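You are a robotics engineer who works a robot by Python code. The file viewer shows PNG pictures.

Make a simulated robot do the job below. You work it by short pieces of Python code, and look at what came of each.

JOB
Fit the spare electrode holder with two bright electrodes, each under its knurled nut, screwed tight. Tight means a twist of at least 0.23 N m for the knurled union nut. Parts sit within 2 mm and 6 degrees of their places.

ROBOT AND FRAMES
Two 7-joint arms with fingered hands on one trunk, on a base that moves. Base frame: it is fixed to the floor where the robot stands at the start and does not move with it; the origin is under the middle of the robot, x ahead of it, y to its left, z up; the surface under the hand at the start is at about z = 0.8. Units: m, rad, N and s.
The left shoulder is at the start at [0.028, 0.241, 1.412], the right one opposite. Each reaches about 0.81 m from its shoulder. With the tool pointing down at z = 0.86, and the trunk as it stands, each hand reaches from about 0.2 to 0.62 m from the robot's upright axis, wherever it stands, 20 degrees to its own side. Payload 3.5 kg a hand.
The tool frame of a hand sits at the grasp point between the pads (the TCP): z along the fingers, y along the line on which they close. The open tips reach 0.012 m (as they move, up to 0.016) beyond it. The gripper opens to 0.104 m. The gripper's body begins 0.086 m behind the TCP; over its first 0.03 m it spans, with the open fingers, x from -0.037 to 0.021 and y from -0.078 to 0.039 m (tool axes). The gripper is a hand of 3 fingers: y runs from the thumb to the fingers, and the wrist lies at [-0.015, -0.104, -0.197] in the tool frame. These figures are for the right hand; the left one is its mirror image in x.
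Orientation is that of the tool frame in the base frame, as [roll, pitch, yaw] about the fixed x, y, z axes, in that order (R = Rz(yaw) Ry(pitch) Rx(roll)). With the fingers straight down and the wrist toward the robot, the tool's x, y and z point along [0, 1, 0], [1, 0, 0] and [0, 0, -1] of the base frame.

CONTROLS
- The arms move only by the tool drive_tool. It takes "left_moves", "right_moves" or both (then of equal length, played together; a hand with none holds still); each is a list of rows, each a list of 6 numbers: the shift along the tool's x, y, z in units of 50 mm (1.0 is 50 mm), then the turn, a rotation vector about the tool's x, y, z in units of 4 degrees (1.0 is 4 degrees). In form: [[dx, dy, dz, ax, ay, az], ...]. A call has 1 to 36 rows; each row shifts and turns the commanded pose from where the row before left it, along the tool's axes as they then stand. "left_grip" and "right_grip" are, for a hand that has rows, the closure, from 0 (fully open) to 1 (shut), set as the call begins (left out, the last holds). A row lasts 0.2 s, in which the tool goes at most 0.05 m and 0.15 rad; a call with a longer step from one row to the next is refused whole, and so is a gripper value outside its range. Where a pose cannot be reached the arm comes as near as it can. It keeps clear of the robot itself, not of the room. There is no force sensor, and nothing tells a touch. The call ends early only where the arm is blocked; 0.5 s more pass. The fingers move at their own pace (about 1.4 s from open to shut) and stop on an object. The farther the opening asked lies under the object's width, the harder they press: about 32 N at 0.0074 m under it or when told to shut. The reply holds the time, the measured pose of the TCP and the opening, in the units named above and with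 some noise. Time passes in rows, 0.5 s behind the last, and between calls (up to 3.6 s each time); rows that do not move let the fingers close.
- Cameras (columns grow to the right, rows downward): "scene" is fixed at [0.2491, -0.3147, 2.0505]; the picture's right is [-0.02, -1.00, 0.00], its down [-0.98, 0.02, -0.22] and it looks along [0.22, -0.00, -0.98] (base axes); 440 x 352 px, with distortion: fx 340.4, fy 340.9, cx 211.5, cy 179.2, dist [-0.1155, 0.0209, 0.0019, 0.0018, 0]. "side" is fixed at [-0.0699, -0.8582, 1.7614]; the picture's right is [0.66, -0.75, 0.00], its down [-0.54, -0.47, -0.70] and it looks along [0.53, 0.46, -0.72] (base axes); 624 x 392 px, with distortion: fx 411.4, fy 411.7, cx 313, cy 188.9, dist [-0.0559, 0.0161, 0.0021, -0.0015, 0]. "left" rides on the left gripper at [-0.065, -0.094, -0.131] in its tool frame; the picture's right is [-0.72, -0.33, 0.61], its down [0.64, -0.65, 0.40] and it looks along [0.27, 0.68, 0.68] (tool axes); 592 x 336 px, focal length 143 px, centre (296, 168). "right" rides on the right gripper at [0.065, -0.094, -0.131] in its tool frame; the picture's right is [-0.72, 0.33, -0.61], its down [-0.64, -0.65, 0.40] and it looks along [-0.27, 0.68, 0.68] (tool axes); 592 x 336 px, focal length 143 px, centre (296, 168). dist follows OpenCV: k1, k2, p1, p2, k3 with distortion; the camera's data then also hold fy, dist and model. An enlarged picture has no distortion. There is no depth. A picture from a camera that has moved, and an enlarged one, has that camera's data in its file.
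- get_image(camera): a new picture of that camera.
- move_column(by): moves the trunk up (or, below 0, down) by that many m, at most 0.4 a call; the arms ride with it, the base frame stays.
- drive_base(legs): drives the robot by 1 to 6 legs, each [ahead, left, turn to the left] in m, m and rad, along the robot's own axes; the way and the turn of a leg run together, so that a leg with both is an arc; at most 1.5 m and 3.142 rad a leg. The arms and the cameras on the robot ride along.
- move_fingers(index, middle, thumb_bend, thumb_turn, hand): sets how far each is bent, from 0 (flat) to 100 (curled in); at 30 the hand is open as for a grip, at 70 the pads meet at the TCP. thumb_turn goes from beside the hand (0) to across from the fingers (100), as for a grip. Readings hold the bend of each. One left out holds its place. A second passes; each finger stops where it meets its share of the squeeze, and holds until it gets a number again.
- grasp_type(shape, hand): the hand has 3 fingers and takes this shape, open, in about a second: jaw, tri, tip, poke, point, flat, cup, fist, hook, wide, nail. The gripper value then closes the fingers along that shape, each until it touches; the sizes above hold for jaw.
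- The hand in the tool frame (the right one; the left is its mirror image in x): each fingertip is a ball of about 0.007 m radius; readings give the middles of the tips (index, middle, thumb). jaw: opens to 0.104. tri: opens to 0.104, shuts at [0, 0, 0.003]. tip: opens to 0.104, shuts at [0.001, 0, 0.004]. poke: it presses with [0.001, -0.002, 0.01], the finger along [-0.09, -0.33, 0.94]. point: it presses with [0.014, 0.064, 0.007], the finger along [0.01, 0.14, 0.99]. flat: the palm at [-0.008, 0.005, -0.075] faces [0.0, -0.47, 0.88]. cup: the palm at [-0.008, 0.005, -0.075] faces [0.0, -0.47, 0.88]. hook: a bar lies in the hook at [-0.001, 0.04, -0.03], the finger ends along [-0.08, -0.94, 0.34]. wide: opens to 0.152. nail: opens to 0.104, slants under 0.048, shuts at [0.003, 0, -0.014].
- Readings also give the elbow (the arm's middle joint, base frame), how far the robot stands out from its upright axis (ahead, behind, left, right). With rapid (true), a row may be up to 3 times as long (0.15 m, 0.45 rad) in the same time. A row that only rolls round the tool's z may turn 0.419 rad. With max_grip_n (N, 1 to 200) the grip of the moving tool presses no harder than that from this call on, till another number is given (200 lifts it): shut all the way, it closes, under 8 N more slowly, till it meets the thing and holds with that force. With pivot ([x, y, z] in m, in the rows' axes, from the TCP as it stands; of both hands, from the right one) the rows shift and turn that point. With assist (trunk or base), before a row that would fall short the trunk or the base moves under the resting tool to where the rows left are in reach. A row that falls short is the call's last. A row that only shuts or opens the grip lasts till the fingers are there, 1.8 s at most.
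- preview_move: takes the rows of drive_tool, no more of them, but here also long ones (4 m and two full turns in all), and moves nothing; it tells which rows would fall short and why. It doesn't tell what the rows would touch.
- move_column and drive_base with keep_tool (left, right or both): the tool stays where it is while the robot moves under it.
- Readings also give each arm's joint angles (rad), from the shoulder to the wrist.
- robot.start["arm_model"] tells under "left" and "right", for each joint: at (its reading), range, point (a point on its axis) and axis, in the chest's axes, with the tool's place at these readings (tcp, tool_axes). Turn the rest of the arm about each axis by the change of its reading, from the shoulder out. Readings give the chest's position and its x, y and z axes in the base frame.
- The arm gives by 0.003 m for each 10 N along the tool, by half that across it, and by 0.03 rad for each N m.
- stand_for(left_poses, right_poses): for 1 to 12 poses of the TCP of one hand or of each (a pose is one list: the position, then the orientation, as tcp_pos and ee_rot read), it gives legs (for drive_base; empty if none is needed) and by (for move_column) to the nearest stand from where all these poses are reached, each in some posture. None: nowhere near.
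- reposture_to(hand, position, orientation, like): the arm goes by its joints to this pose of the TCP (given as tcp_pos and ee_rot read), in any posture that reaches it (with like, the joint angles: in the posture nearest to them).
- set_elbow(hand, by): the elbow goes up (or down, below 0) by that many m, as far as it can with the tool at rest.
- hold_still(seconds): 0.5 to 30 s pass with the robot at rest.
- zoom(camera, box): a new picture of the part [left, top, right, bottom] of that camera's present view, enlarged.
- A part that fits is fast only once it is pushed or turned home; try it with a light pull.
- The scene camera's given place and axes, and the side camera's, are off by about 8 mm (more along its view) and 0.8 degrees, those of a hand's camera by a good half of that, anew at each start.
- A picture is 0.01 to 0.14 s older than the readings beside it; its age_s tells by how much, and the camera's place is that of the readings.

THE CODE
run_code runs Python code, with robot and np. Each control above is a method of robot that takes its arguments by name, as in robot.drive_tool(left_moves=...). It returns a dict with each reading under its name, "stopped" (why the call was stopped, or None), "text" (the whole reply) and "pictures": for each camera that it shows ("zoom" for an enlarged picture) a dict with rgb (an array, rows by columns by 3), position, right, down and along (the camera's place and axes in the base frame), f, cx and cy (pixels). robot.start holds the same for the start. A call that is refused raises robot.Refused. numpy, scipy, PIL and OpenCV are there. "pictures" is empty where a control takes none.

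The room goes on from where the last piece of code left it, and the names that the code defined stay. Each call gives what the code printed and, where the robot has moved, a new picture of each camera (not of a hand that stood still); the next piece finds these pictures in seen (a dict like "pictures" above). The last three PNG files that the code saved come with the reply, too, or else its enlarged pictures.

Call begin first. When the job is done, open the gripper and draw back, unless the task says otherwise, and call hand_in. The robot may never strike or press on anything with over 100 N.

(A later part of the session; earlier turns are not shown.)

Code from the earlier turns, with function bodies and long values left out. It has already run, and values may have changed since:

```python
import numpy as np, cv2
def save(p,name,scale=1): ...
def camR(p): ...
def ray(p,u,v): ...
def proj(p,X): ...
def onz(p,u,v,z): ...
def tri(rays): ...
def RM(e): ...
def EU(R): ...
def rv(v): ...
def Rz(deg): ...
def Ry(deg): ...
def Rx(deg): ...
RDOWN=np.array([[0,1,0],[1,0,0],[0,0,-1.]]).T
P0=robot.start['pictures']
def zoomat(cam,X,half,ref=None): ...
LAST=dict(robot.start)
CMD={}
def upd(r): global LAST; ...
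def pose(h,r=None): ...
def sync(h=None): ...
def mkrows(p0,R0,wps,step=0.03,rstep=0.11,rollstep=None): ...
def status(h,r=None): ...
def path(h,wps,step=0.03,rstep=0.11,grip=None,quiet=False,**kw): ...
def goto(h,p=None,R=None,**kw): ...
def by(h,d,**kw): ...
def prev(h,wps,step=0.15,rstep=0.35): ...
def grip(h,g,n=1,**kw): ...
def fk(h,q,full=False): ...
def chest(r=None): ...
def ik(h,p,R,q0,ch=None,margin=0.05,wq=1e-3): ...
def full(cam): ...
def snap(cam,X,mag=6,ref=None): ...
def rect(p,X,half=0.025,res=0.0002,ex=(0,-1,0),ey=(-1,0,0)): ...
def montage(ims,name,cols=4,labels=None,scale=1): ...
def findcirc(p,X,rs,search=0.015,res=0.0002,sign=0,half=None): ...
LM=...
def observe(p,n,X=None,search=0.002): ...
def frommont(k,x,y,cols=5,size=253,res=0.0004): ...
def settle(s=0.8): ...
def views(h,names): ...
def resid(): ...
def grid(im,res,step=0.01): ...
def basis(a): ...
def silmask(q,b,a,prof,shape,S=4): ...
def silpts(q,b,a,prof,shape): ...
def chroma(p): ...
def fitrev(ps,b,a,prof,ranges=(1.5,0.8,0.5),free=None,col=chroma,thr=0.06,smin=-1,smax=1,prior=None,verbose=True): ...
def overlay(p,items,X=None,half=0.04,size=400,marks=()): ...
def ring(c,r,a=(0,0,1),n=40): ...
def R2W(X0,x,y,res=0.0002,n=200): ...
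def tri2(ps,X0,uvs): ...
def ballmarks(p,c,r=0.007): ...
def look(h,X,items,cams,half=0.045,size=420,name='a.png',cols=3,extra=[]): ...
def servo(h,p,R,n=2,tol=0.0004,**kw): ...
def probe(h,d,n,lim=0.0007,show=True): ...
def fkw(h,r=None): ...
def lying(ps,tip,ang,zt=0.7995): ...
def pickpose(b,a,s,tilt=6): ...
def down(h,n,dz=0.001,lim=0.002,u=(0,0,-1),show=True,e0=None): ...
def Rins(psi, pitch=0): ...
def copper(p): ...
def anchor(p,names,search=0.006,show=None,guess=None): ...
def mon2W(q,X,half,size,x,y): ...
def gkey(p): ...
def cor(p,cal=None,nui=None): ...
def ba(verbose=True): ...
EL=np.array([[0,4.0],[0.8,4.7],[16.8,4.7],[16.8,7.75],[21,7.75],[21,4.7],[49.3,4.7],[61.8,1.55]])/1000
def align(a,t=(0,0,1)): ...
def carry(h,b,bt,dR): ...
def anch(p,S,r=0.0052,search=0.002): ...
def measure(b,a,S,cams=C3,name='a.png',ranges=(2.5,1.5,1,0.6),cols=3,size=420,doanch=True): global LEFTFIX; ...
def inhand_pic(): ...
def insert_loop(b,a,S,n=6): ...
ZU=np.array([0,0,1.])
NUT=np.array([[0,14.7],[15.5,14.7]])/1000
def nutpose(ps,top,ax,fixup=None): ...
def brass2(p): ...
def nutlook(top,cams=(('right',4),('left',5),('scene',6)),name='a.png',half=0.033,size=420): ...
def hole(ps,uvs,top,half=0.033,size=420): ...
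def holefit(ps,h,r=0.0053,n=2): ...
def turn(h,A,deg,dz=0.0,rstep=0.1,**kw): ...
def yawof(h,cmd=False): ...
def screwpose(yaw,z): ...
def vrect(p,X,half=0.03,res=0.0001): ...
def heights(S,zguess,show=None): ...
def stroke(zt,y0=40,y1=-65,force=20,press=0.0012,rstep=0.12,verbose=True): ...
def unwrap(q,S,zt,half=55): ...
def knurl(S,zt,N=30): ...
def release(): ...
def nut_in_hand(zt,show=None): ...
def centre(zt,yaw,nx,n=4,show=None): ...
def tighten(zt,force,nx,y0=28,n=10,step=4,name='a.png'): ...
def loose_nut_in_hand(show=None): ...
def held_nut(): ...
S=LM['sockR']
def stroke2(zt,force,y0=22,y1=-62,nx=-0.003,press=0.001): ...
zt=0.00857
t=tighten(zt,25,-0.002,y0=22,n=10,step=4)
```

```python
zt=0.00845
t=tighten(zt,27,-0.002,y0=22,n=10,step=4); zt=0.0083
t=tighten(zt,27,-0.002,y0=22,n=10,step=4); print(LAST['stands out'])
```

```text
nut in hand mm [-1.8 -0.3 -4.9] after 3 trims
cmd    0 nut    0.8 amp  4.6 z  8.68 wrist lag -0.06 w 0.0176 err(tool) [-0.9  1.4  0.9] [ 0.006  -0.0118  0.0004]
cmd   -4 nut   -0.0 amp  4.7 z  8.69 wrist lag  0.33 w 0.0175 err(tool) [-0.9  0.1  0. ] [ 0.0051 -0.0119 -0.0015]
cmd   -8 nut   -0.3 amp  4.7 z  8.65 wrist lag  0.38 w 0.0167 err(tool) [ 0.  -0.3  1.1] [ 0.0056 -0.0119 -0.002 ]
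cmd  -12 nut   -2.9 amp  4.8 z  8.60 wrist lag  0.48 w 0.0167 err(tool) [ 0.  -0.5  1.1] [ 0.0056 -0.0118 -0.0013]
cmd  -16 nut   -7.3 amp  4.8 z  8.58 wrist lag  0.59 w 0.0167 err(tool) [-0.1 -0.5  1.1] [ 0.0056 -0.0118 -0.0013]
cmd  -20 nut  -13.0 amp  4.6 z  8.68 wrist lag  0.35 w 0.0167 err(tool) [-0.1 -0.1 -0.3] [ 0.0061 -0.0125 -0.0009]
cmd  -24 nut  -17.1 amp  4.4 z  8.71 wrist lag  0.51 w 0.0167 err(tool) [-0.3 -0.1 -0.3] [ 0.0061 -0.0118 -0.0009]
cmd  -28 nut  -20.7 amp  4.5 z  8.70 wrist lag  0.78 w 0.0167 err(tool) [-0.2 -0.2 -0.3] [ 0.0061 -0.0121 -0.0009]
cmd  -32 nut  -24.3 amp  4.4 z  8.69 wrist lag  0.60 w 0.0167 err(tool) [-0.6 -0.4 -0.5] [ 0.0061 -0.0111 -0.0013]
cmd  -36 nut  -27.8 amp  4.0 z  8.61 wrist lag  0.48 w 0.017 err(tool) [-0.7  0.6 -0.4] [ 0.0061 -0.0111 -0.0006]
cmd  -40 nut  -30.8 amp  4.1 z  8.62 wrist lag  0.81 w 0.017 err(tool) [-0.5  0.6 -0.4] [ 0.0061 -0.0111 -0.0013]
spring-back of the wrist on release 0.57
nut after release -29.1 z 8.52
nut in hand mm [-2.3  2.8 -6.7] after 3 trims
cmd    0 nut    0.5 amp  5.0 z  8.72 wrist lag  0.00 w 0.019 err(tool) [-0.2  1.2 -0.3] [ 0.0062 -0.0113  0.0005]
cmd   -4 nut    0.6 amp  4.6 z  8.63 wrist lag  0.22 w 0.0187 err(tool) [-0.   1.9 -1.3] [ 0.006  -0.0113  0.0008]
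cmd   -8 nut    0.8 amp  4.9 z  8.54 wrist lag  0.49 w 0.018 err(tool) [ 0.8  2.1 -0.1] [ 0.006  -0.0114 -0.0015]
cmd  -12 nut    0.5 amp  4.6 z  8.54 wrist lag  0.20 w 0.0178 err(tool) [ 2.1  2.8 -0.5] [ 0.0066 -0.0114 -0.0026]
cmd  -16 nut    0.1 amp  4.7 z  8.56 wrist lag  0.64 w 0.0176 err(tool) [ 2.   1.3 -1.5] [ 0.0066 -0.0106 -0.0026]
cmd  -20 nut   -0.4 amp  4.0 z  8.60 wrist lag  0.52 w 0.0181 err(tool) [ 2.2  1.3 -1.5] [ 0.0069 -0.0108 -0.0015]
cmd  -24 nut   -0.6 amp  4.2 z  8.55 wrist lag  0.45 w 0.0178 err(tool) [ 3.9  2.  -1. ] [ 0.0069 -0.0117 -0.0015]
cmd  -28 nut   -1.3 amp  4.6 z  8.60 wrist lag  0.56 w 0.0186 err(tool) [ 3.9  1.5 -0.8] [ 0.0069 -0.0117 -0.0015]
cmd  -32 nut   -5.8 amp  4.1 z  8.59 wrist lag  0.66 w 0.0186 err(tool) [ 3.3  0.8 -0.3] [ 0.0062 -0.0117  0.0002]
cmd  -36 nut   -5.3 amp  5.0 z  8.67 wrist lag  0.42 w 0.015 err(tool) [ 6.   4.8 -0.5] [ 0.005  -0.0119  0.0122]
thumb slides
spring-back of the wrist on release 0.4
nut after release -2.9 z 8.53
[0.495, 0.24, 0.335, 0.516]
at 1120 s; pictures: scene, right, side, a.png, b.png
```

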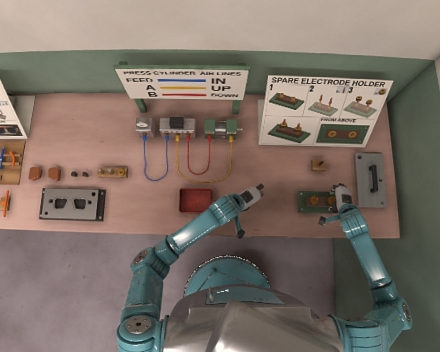

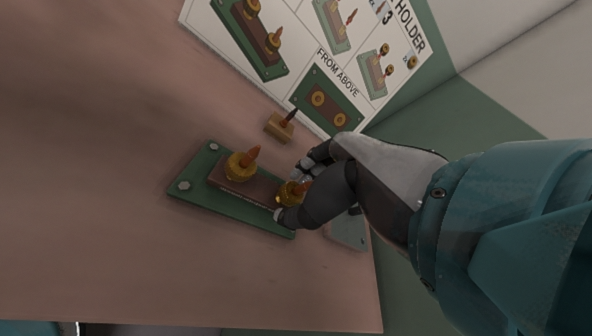

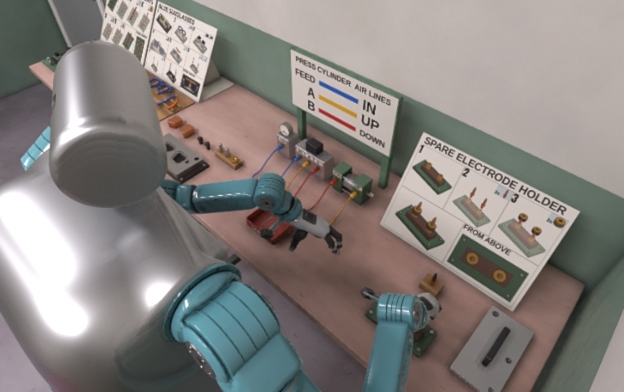

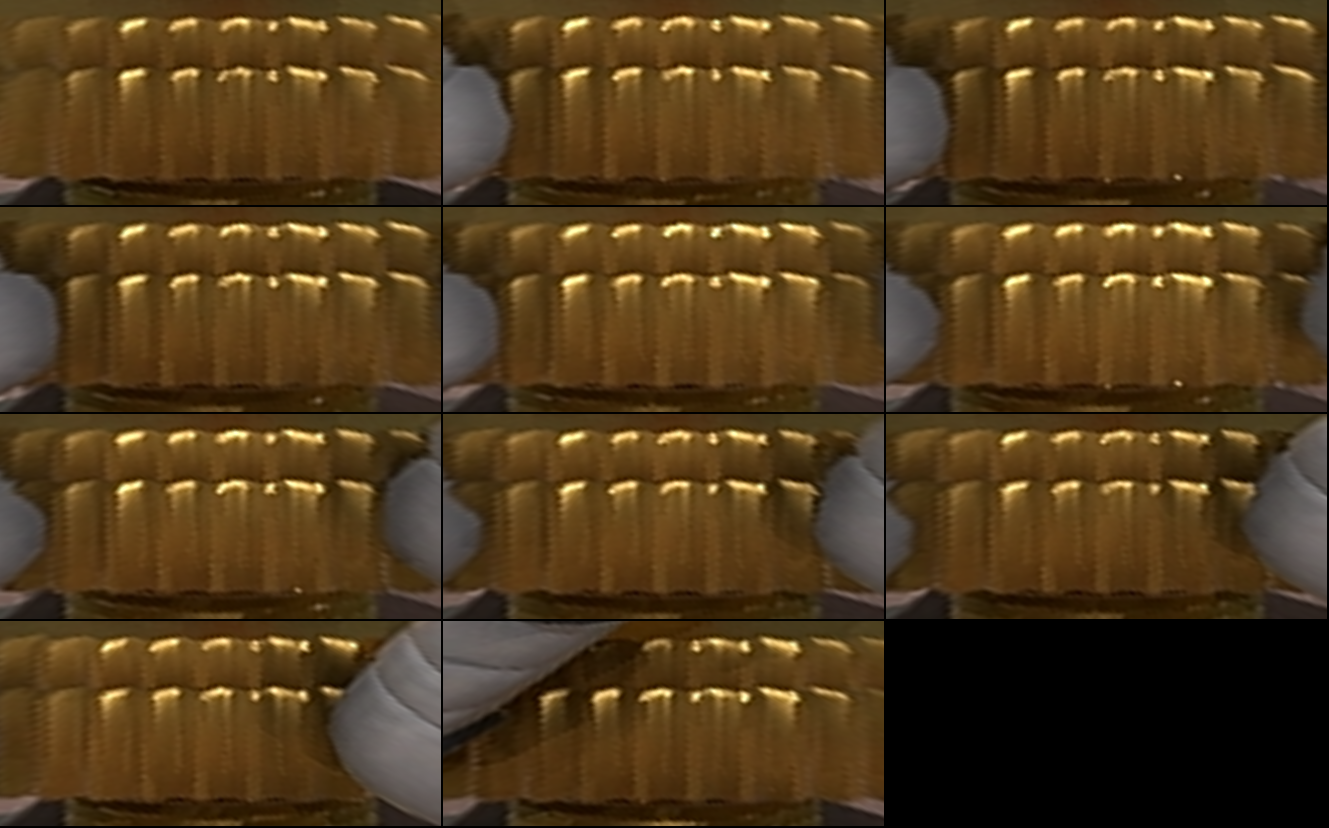

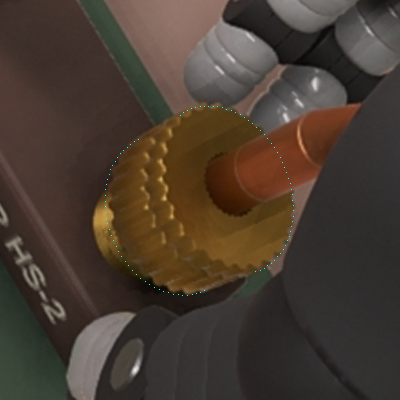

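```python
zt=0.0085
c=centre(zt,22,-0.0018,n=8)
def tighten_here(zt,force,c,n=10,step=4,name='a.png'):
    ey0=yawof('right')-yawof('right',True); e0=pose('right')[0]-CMD['right'][0]; A=(CMD['right'][0]+CMD['right'][1]@c)[:2]
    ph0,amp,u,z,_=knurl(S,zt,27); us=[u]; tot=0
    upd(robot.drive_tool(right_moves=[[0]*6]*4,right_grip=1.0,max_grip_n=force)); settle(0.5)
    for i in range(n+1):
        if i: turn('right',A,-step,quiet=True); settle(0.5)
        ph,amp,u,z,_=knurl(S,zt,27); d=(ph-ph0+8.5)%13.333-8.5; ph0=ph; tot+=d; us.append(u); T=np.array(LAST['right_fingertips'])
        print(f"cmd {-step*i:4d} nut {tot:6.1f} amp {amp:4.1f} z {z*1000:5.2f} wrist lag {yawof('right')-yawof('right',True)-ey0:5.2f} w {LAST['right_width']} err(tool)",(CMD['right'][1].T@(pose('right')[0]-CMD['right'][0]-e0)*1000).round(1),T[:,0].round(4))
        if T[2,0]>0.0045 or LAST['right_width']<0.013: print('thumb slides'); break
    montage(us,name,3)
    y1=yawof('right'); release(); print('spring-back of the wrist on release',round(y1-yawof('right'),2))
    ph,amp,u,z,_=knurl(S,zt,27); tot+=(ph-ph0+6.667)%13.333-6.667; print('nut after release',round(tot,1),'z',round(z*1000,2))
if abs(c[0]+0.0018)<0.001 and abs(c[1])<0.002: tighten_here(zt,27,c,n=9)
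```

```text
nut in hand mm [-1.6  1.  -5.5] after 6 trims
cmd    0 nut    0.5 amp  5.5 z  8.61 wrist lag  0.00 w 0.0208 err(tool) [ 0.2 -0.1  0. ] [ 0.0057 -0.0109  0.0013]
cmd   -4 nut    0.9 amp  5.7 z  8.55 wrist lag  0.56 w 0.0202 err(tool) [-0.1 -0.3  0.2] [ 0.0075 -0.011  -0.0004]
cmd   -8 nut    0.3 amp  5.4 z  8.55 wrist lag  0.44 w 0.02 err(tool) [0.9 0.5 0. ] [ 0.0085 -0.0108 -0.0015]
cmd  -12 nut    0.0 amp  4.7 z  8.56 wrist lag  0.54 w 0.0197 err(tool) [1.1 0.9 1.6] [ 0.0073 -0.0102 -0.0015]
cmd  -16 nut   -1.5 amp  4.6 z  8.58 wrist lag  0.93 w 0.0197 err(tool) [ 2.1  1.4 -0.2] [ 0.0065 -0.0117 -0.0028]
cmd  -20 nut   -5.0 amp  4.2 z  8.54 wrist lag  1.04 w 0.0197 err(tool) [2.3 1.4 0. ] [ 0.0065 -0.0117 -0.0018]
cmd  -24 nut  -10.0 amp  4.2 z  8.62 wrist lag  0.91 w 0.0198 err(tool) [ 2.4  1.4 -0.1] [ 0.0065 -0.0117  0.001 ]
cmd  -28 nut  -13.4 amp  4.2 z  8.63 wrist lag  1.07 w 0.0198 err(tool) [2.7 0.3 0.7] [ 0.0065 -0.0117  0.001 ]
cmd  -32 nut  -16.8 amp  4.4 z  8.68 wrist lag  1.40 w 0.0198 err(tool) [2.8 0.2 0.6] [ 0.0065 -0.0117  0.001 ]
cmd  -36 nut  -17.6 amp  4.1 z  8.64 wrist lag  1.05 w 0.0198 err(tool) [3.  1.3 1.2] [ 0.0065 -0.0112 -0.0011]
spring-back of the wrist on release 0.92
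nut after release -15.8 z 8.48
at 1143 s; pictures: scene, side, a.png
```

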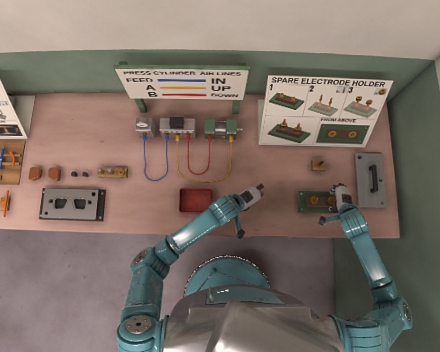

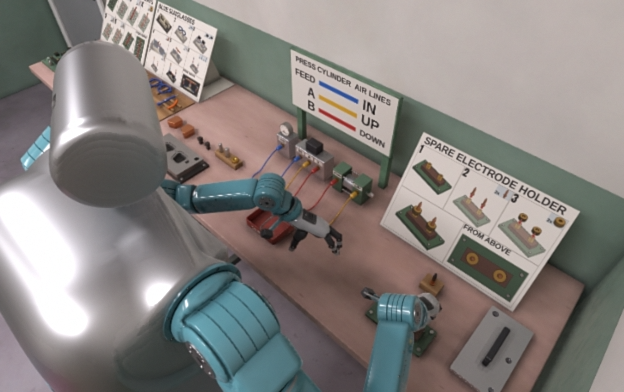

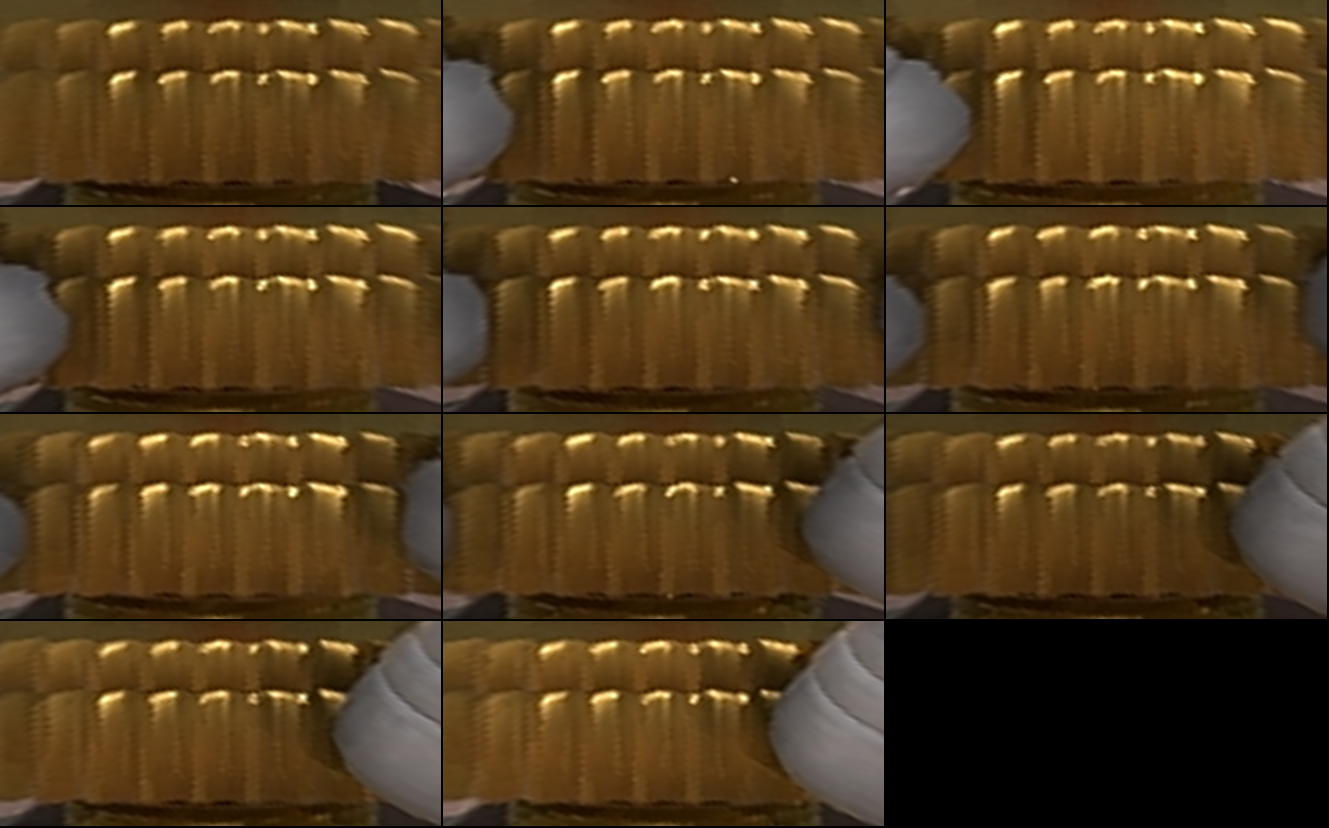

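```python
sync('right'); by('right',[0,0,0.075],step=0.015)
S=LM['sockL']; zt=0.0084
pw,Rw=screwpose(15,S[2]+zt-0.005)
goto('right',np.r_[pw[:2],CMD['right'][0][2]],Rw,step=0.02); settle(0.5)
servo('right',pw+[0,0,0.06],Rw,n=1); goto('right',CMD['right'][0]-[0,0,0.06],step=0.01); settle(0.5)
print(LAST['right_elbow'],LAST['stands out'])
c=centre(zt,22,-0.0018,n=8)
if abs(c[0]+0.0018)<0.001 and abs(c[1])<0.002: tighten_here(zt,27,c,n=9)
```

```text
t=1144.5 right p=[ 0.4235 -0.7467  0.9268] e=[180.   -0.1  75.8] w=0.045 q=[ 0.1   0.82 -0.16  2.14  0.42 -1.38  0.74] | err mm [ 0.5  2.  -1. ] deg [0. 0. 0.]
t=1146.0 right p=[ 0.4264 -0.6839  0.9283] e=[-179.9    0.2  105.4] w=0.045 q=[ 0.21  0.87 -0.3   2.11  0.69 -1.2   0.34] | err mm [ 0.2 -2.9  0.5] deg [-0.26  0.08  0.37]
servo right: p=[ 0.4264 -0.6817  0.9128] miss mm [ 0.2 -0.7 -0.4] deg [-0.1  -0.06  0.08] q=[ 0.19  0.85 -0.32  2.09  0.66 -1.17  0.34]
t=1149.1 right p=[ 0.4279 -0.678   0.8511] e=[180.    0.1 105.1] w=0.045 q=[ 0.14  0.78 -0.38  1.94  0.57 -1.01  0.29] | err mm [ 1.7 -0.  -1.2] deg [-0.2  -0.13  0.16]
[0.0769, -0.8408, 1.0551] [0.502, 0.24, 0.335, 0.523]
nut in hand mm [-1.8  1.4 -4.5] after 0 trims
cmd    0 nut    0.7 amp  3.6 z  8.31 wrist lag -0.12 w 0.0184 err(tool) [ 0.1  2.1 -0.9] [ 0.0076 -0.0102  0.0012]
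cmd   -4 nut    0.6 amp  4.0 z  8.34 wrist lag  0.16 w 0.0185 err(tool) [-0.3  2.4  0.2] [ 0.0082 -0.0102  0.0002]
cmd   -8 nut    0.3 amp  3.4 z  8.31 wrist lag  0.15 w 0.0172 err(tool) [ 1.3  0.4 -0.3] [ 0.0063 -0.0109 -0.0009]
cmd  -12 nut   -0.1 amp  3.3 z  8.38 wrist lag  0.54 w 0.0172 err(tool) [ 1.6 -0.2  0. ] [ 0.0068 -0.0109  0.    ]
cmd  -16 nut   -0.7 amp  3.3 z  8.29 wrist lag  0.59 w 0.0172 err(tool) [ 1.9 -0.4 -0.1] [ 0.0068 -0.0126  0.    ]
cmd  -20 nut   -1.0 amp  3.0 z  8.35 wrist lag  0.35 w 0.0165 err(tool) [ 3.9  0.7 -0.6] [ 0.0068 -0.0126 -0.0008]
cmd  -24 nut   -1.4 amp  2.4 z  8.28 wrist lag  0.74 w 0.0172 err(tool) [ 4.1  0.4 -0.5] [ 0.0069 -0.0115 -0.0008]
cmd  -28 nut   -3.3 amp  2.3 z  8.40 wrist lag  0.79 w 0.0172 err(tool) [ 4.3  0.2 -0.4] [ 0.0069 -0.0115 -0.0008]
cmd  -32 nut   -3.6 amp  3.3 z  8.51 wrist lag  0.09 w 0.0129 err(tool) [5.2 3.7 0.5] [ 0.007  -0.0112  0.0136]
thumb slides
spring-back of the wrist on release 0.06
nut after release -3.8 z 8.35
at 1165 s; pictures: scene, right, side, a.png
```

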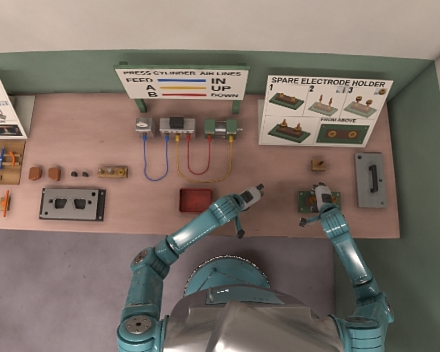

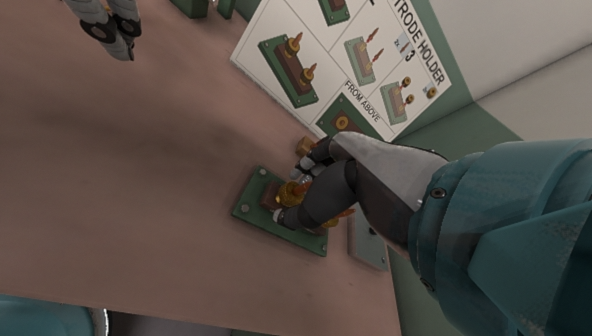

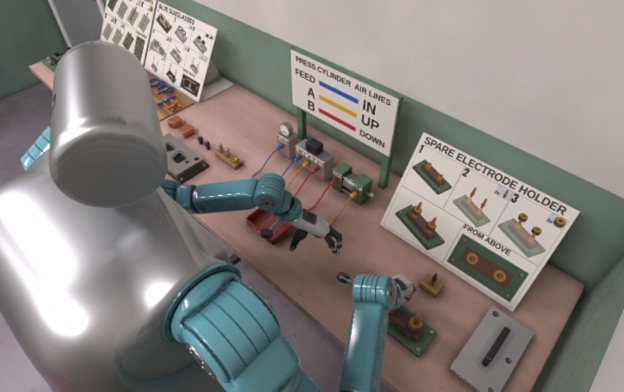

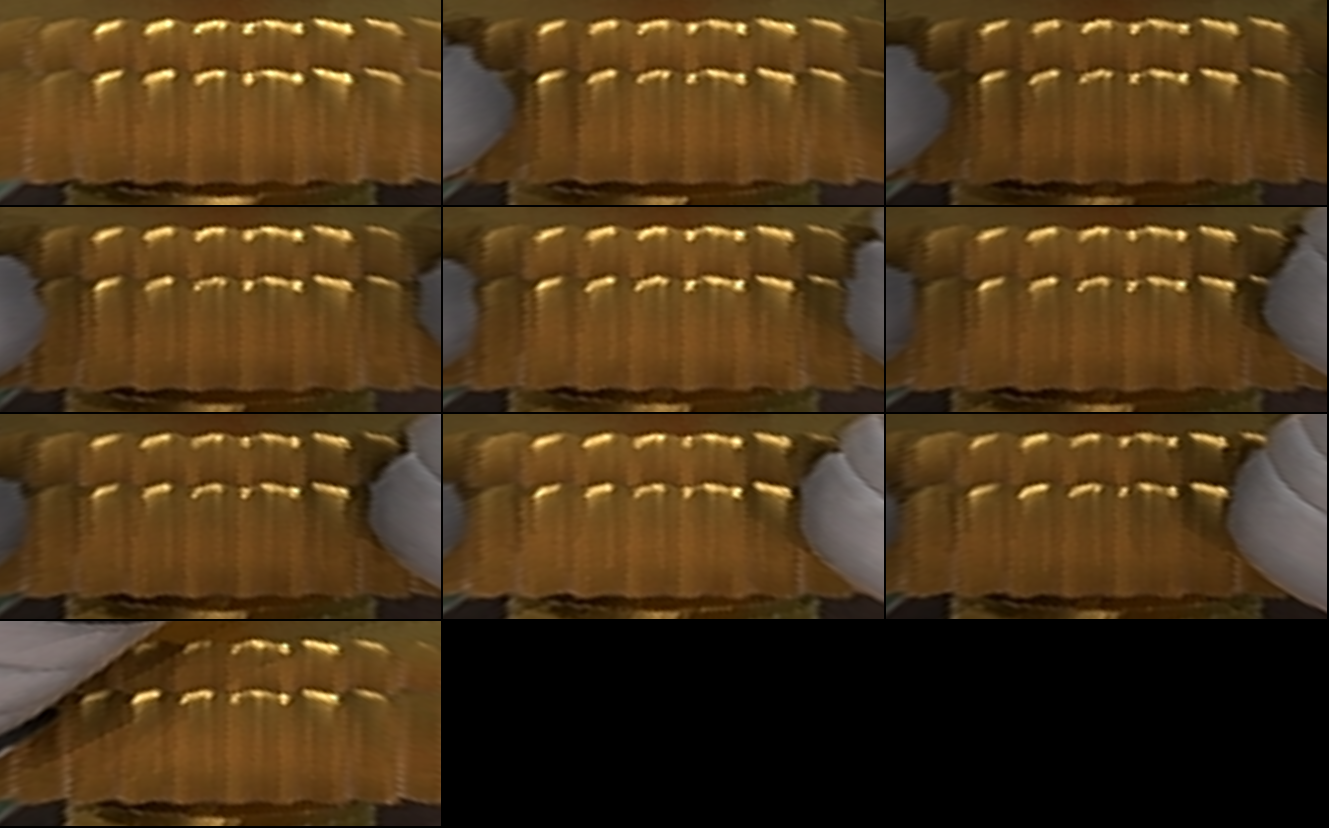

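```python
sync('right'); by('right',[0,0,0.085],step=0.015)
goto('right',[0.36,-0.55,1.02],RDOWN,grip=0.0); settle(1.0)
ims=[]
for n in ('sockL','sockR'):
    S=LM[n]; ps=[snap(c,S+[0,0,0.015],mag=6) for c in ('left','side','scene')]
    b,a,_=fitrev(ps,S-[0,0,0.0169],ZU,EL,ranges=(1.5,1,0.6),col=copper,thr=0.05,smin=0.03,verbose=False,prior=lambda b,a:a[:2]*20)
    t,ax=nutpose(ps,S+[0,0,0.0085],ZU)
    print(n,'electrode tip off mm',((b+a*0.0618-S-[0,0,0.0449])*1000).round(1),'tilt',np.degrees(a[:2]).round(1),'| nut top',((t-S)*1000).round(1),'tilt',np.degrees(ax[:2]).round(1))
    ims+=[overlay(q,[(S+[0,0,0.0085-0.0155],ZU,NUT)],X=S+[0,0,0.012],half=0.045,size=400,marks=[ring(S+[0,0,0.0449],0.0015)]) for q in ps]
montage(ims,'a.png',3)
goto('left',[0.40,-0.12,1.02],Rz(-25)@RDOWN); 
r=upd(robot.drive_base(legs=[[-0.15,0.08,0]])); settle(1.0); print(r['stopped'],r['robot x, y, heading'])
now=full('scene')['rgb']; st=P0['scene']['rgb']
montage([st[60:250],now[60:250]],'b.png',1,scale=2.6)
```

```text
t=1166.6 right p=[ 0.4247 -0.6803  0.9394] e=[-179.8   -0.1   79.9] w=0.0452 q=[ 0.21  0.65 -0.26  2.21  0.32 -1.55  0.69] | err mm [-0.6 -0.5  0.4] deg [-0.11  0.02  0.  ]
t=1168.3 right p=[ 0.3657 -0.5589  1.0148] e=[-179.7    0.    89.3] w=0.097 q=[ 0.49  0.49 -0.61  2.51  0.28 -2.01  0.84] | err mm [ 5.7 -8.9 -5.2] deg [ 0.    0.32 -0.68]
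sockL electrode tip off mm [-0.1 -0.4  0.9] tilt [-0.2  0.2] | nut top [ 0.1 -0.4  9.2] tilt [0.7 1.2]
sockR electrode tip off mm [0.  0.1 0.7] tilt [-0.   0.2] | nut top [ 0.2 -0.5  9.4] tilt [ 0.9 -1.6]
t=1177.3 left p=[ 0.3984 -0.1203  1.021 ] e=[179.8   0.   65. ] w=0.099 q=[ 0.22  1.   -0.1   2.34  0.98 -1.38  0.31] | err mm [-1.6 -0.3  1. ] deg [-0.09 -0.19 -0.03]
None [-0.1515, -0.3097, -0.016]
at 1180 s; pictures: scene, right, left, side, a.png, b.png
```

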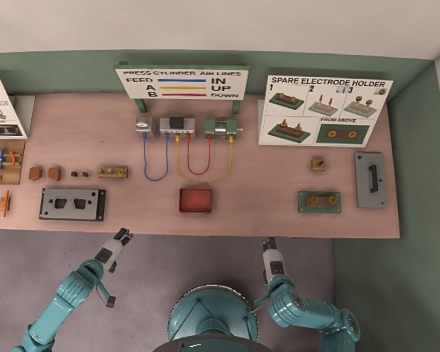

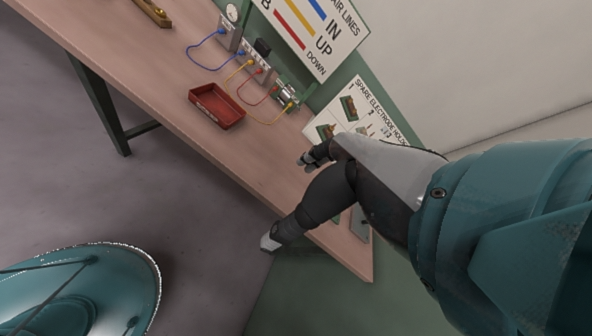

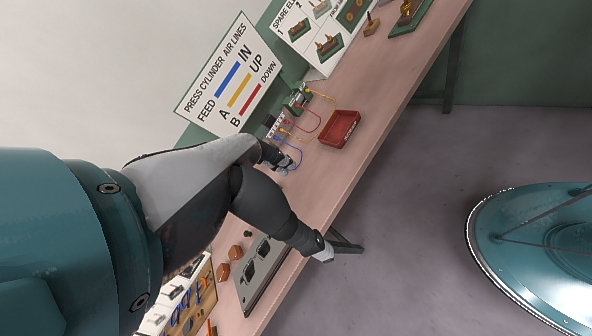

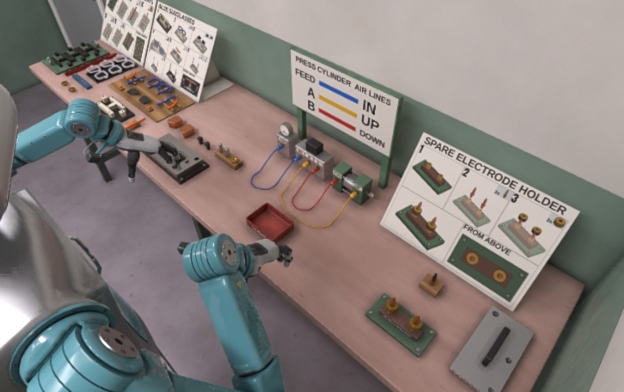

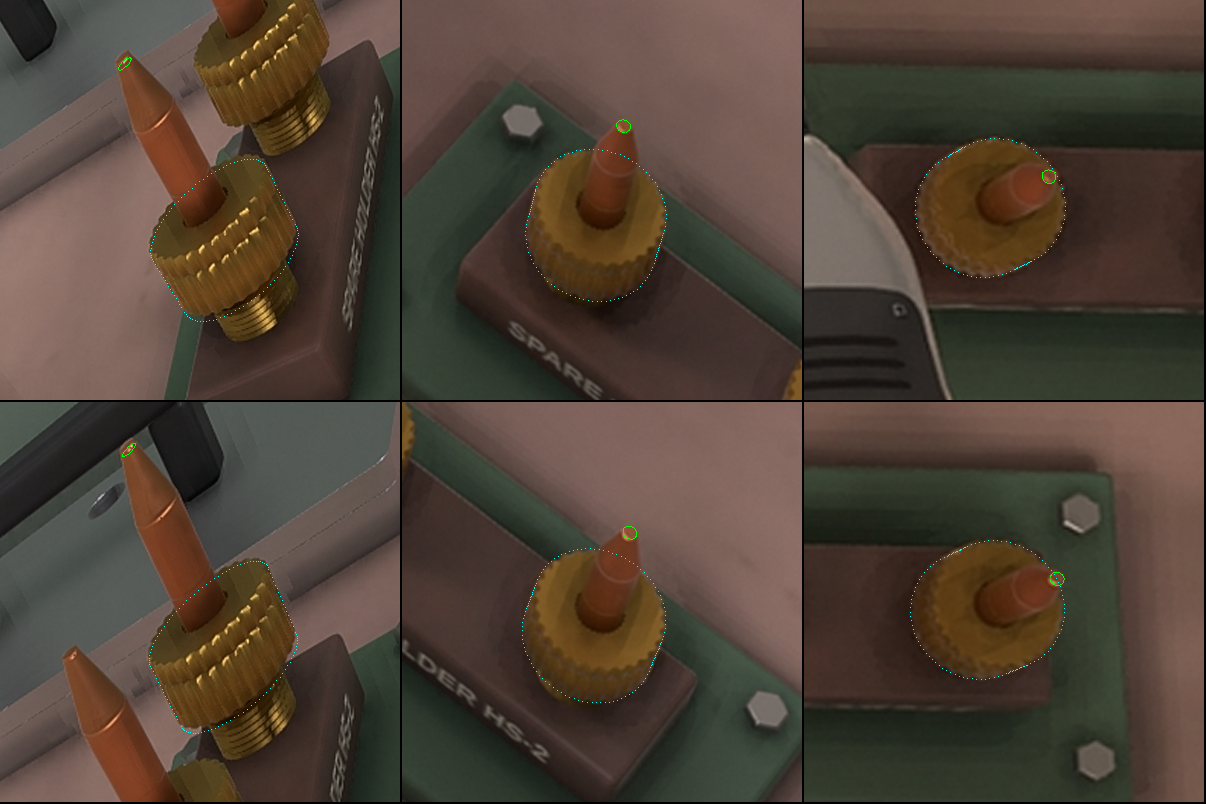

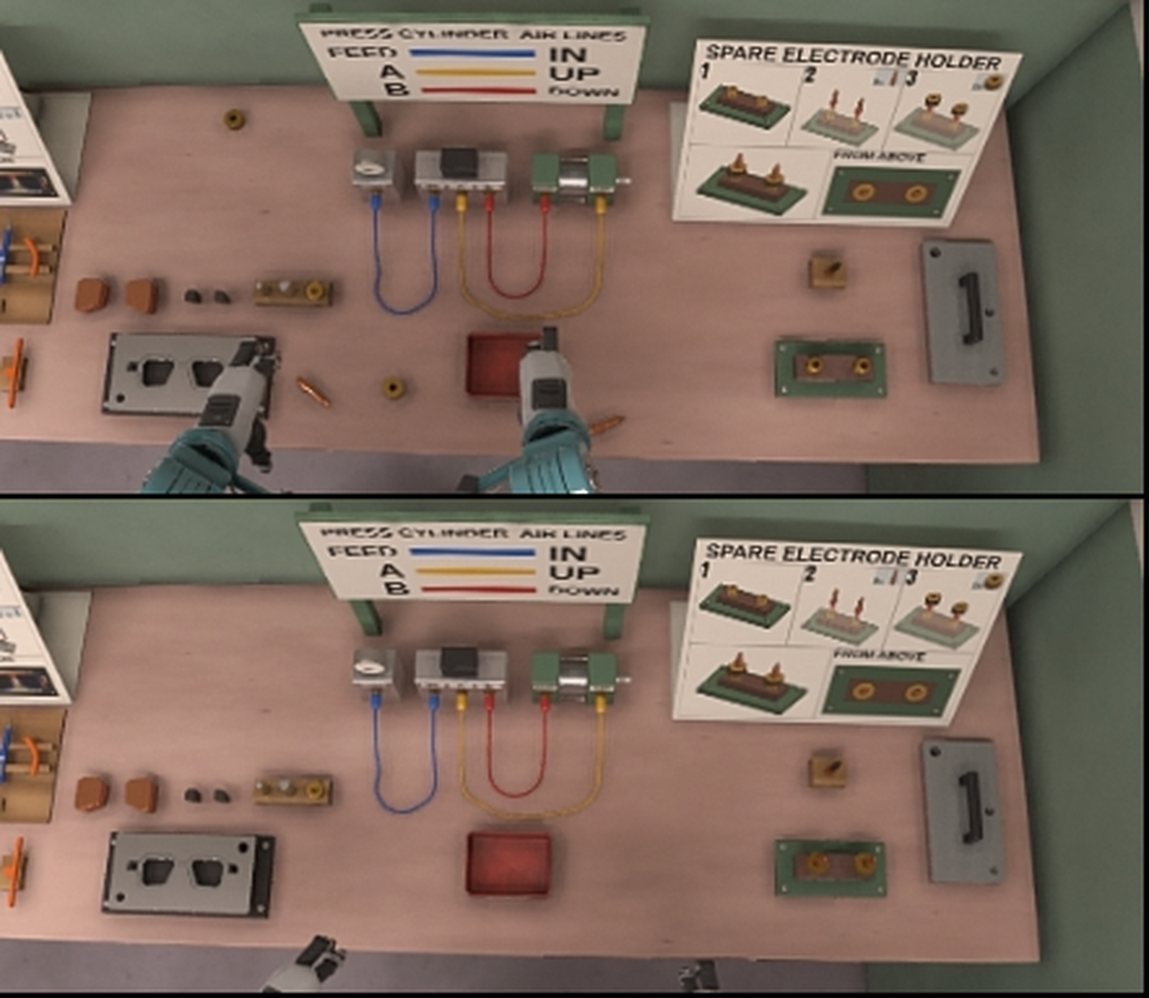

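Request:
hand_in()

```text
Handed in.
```

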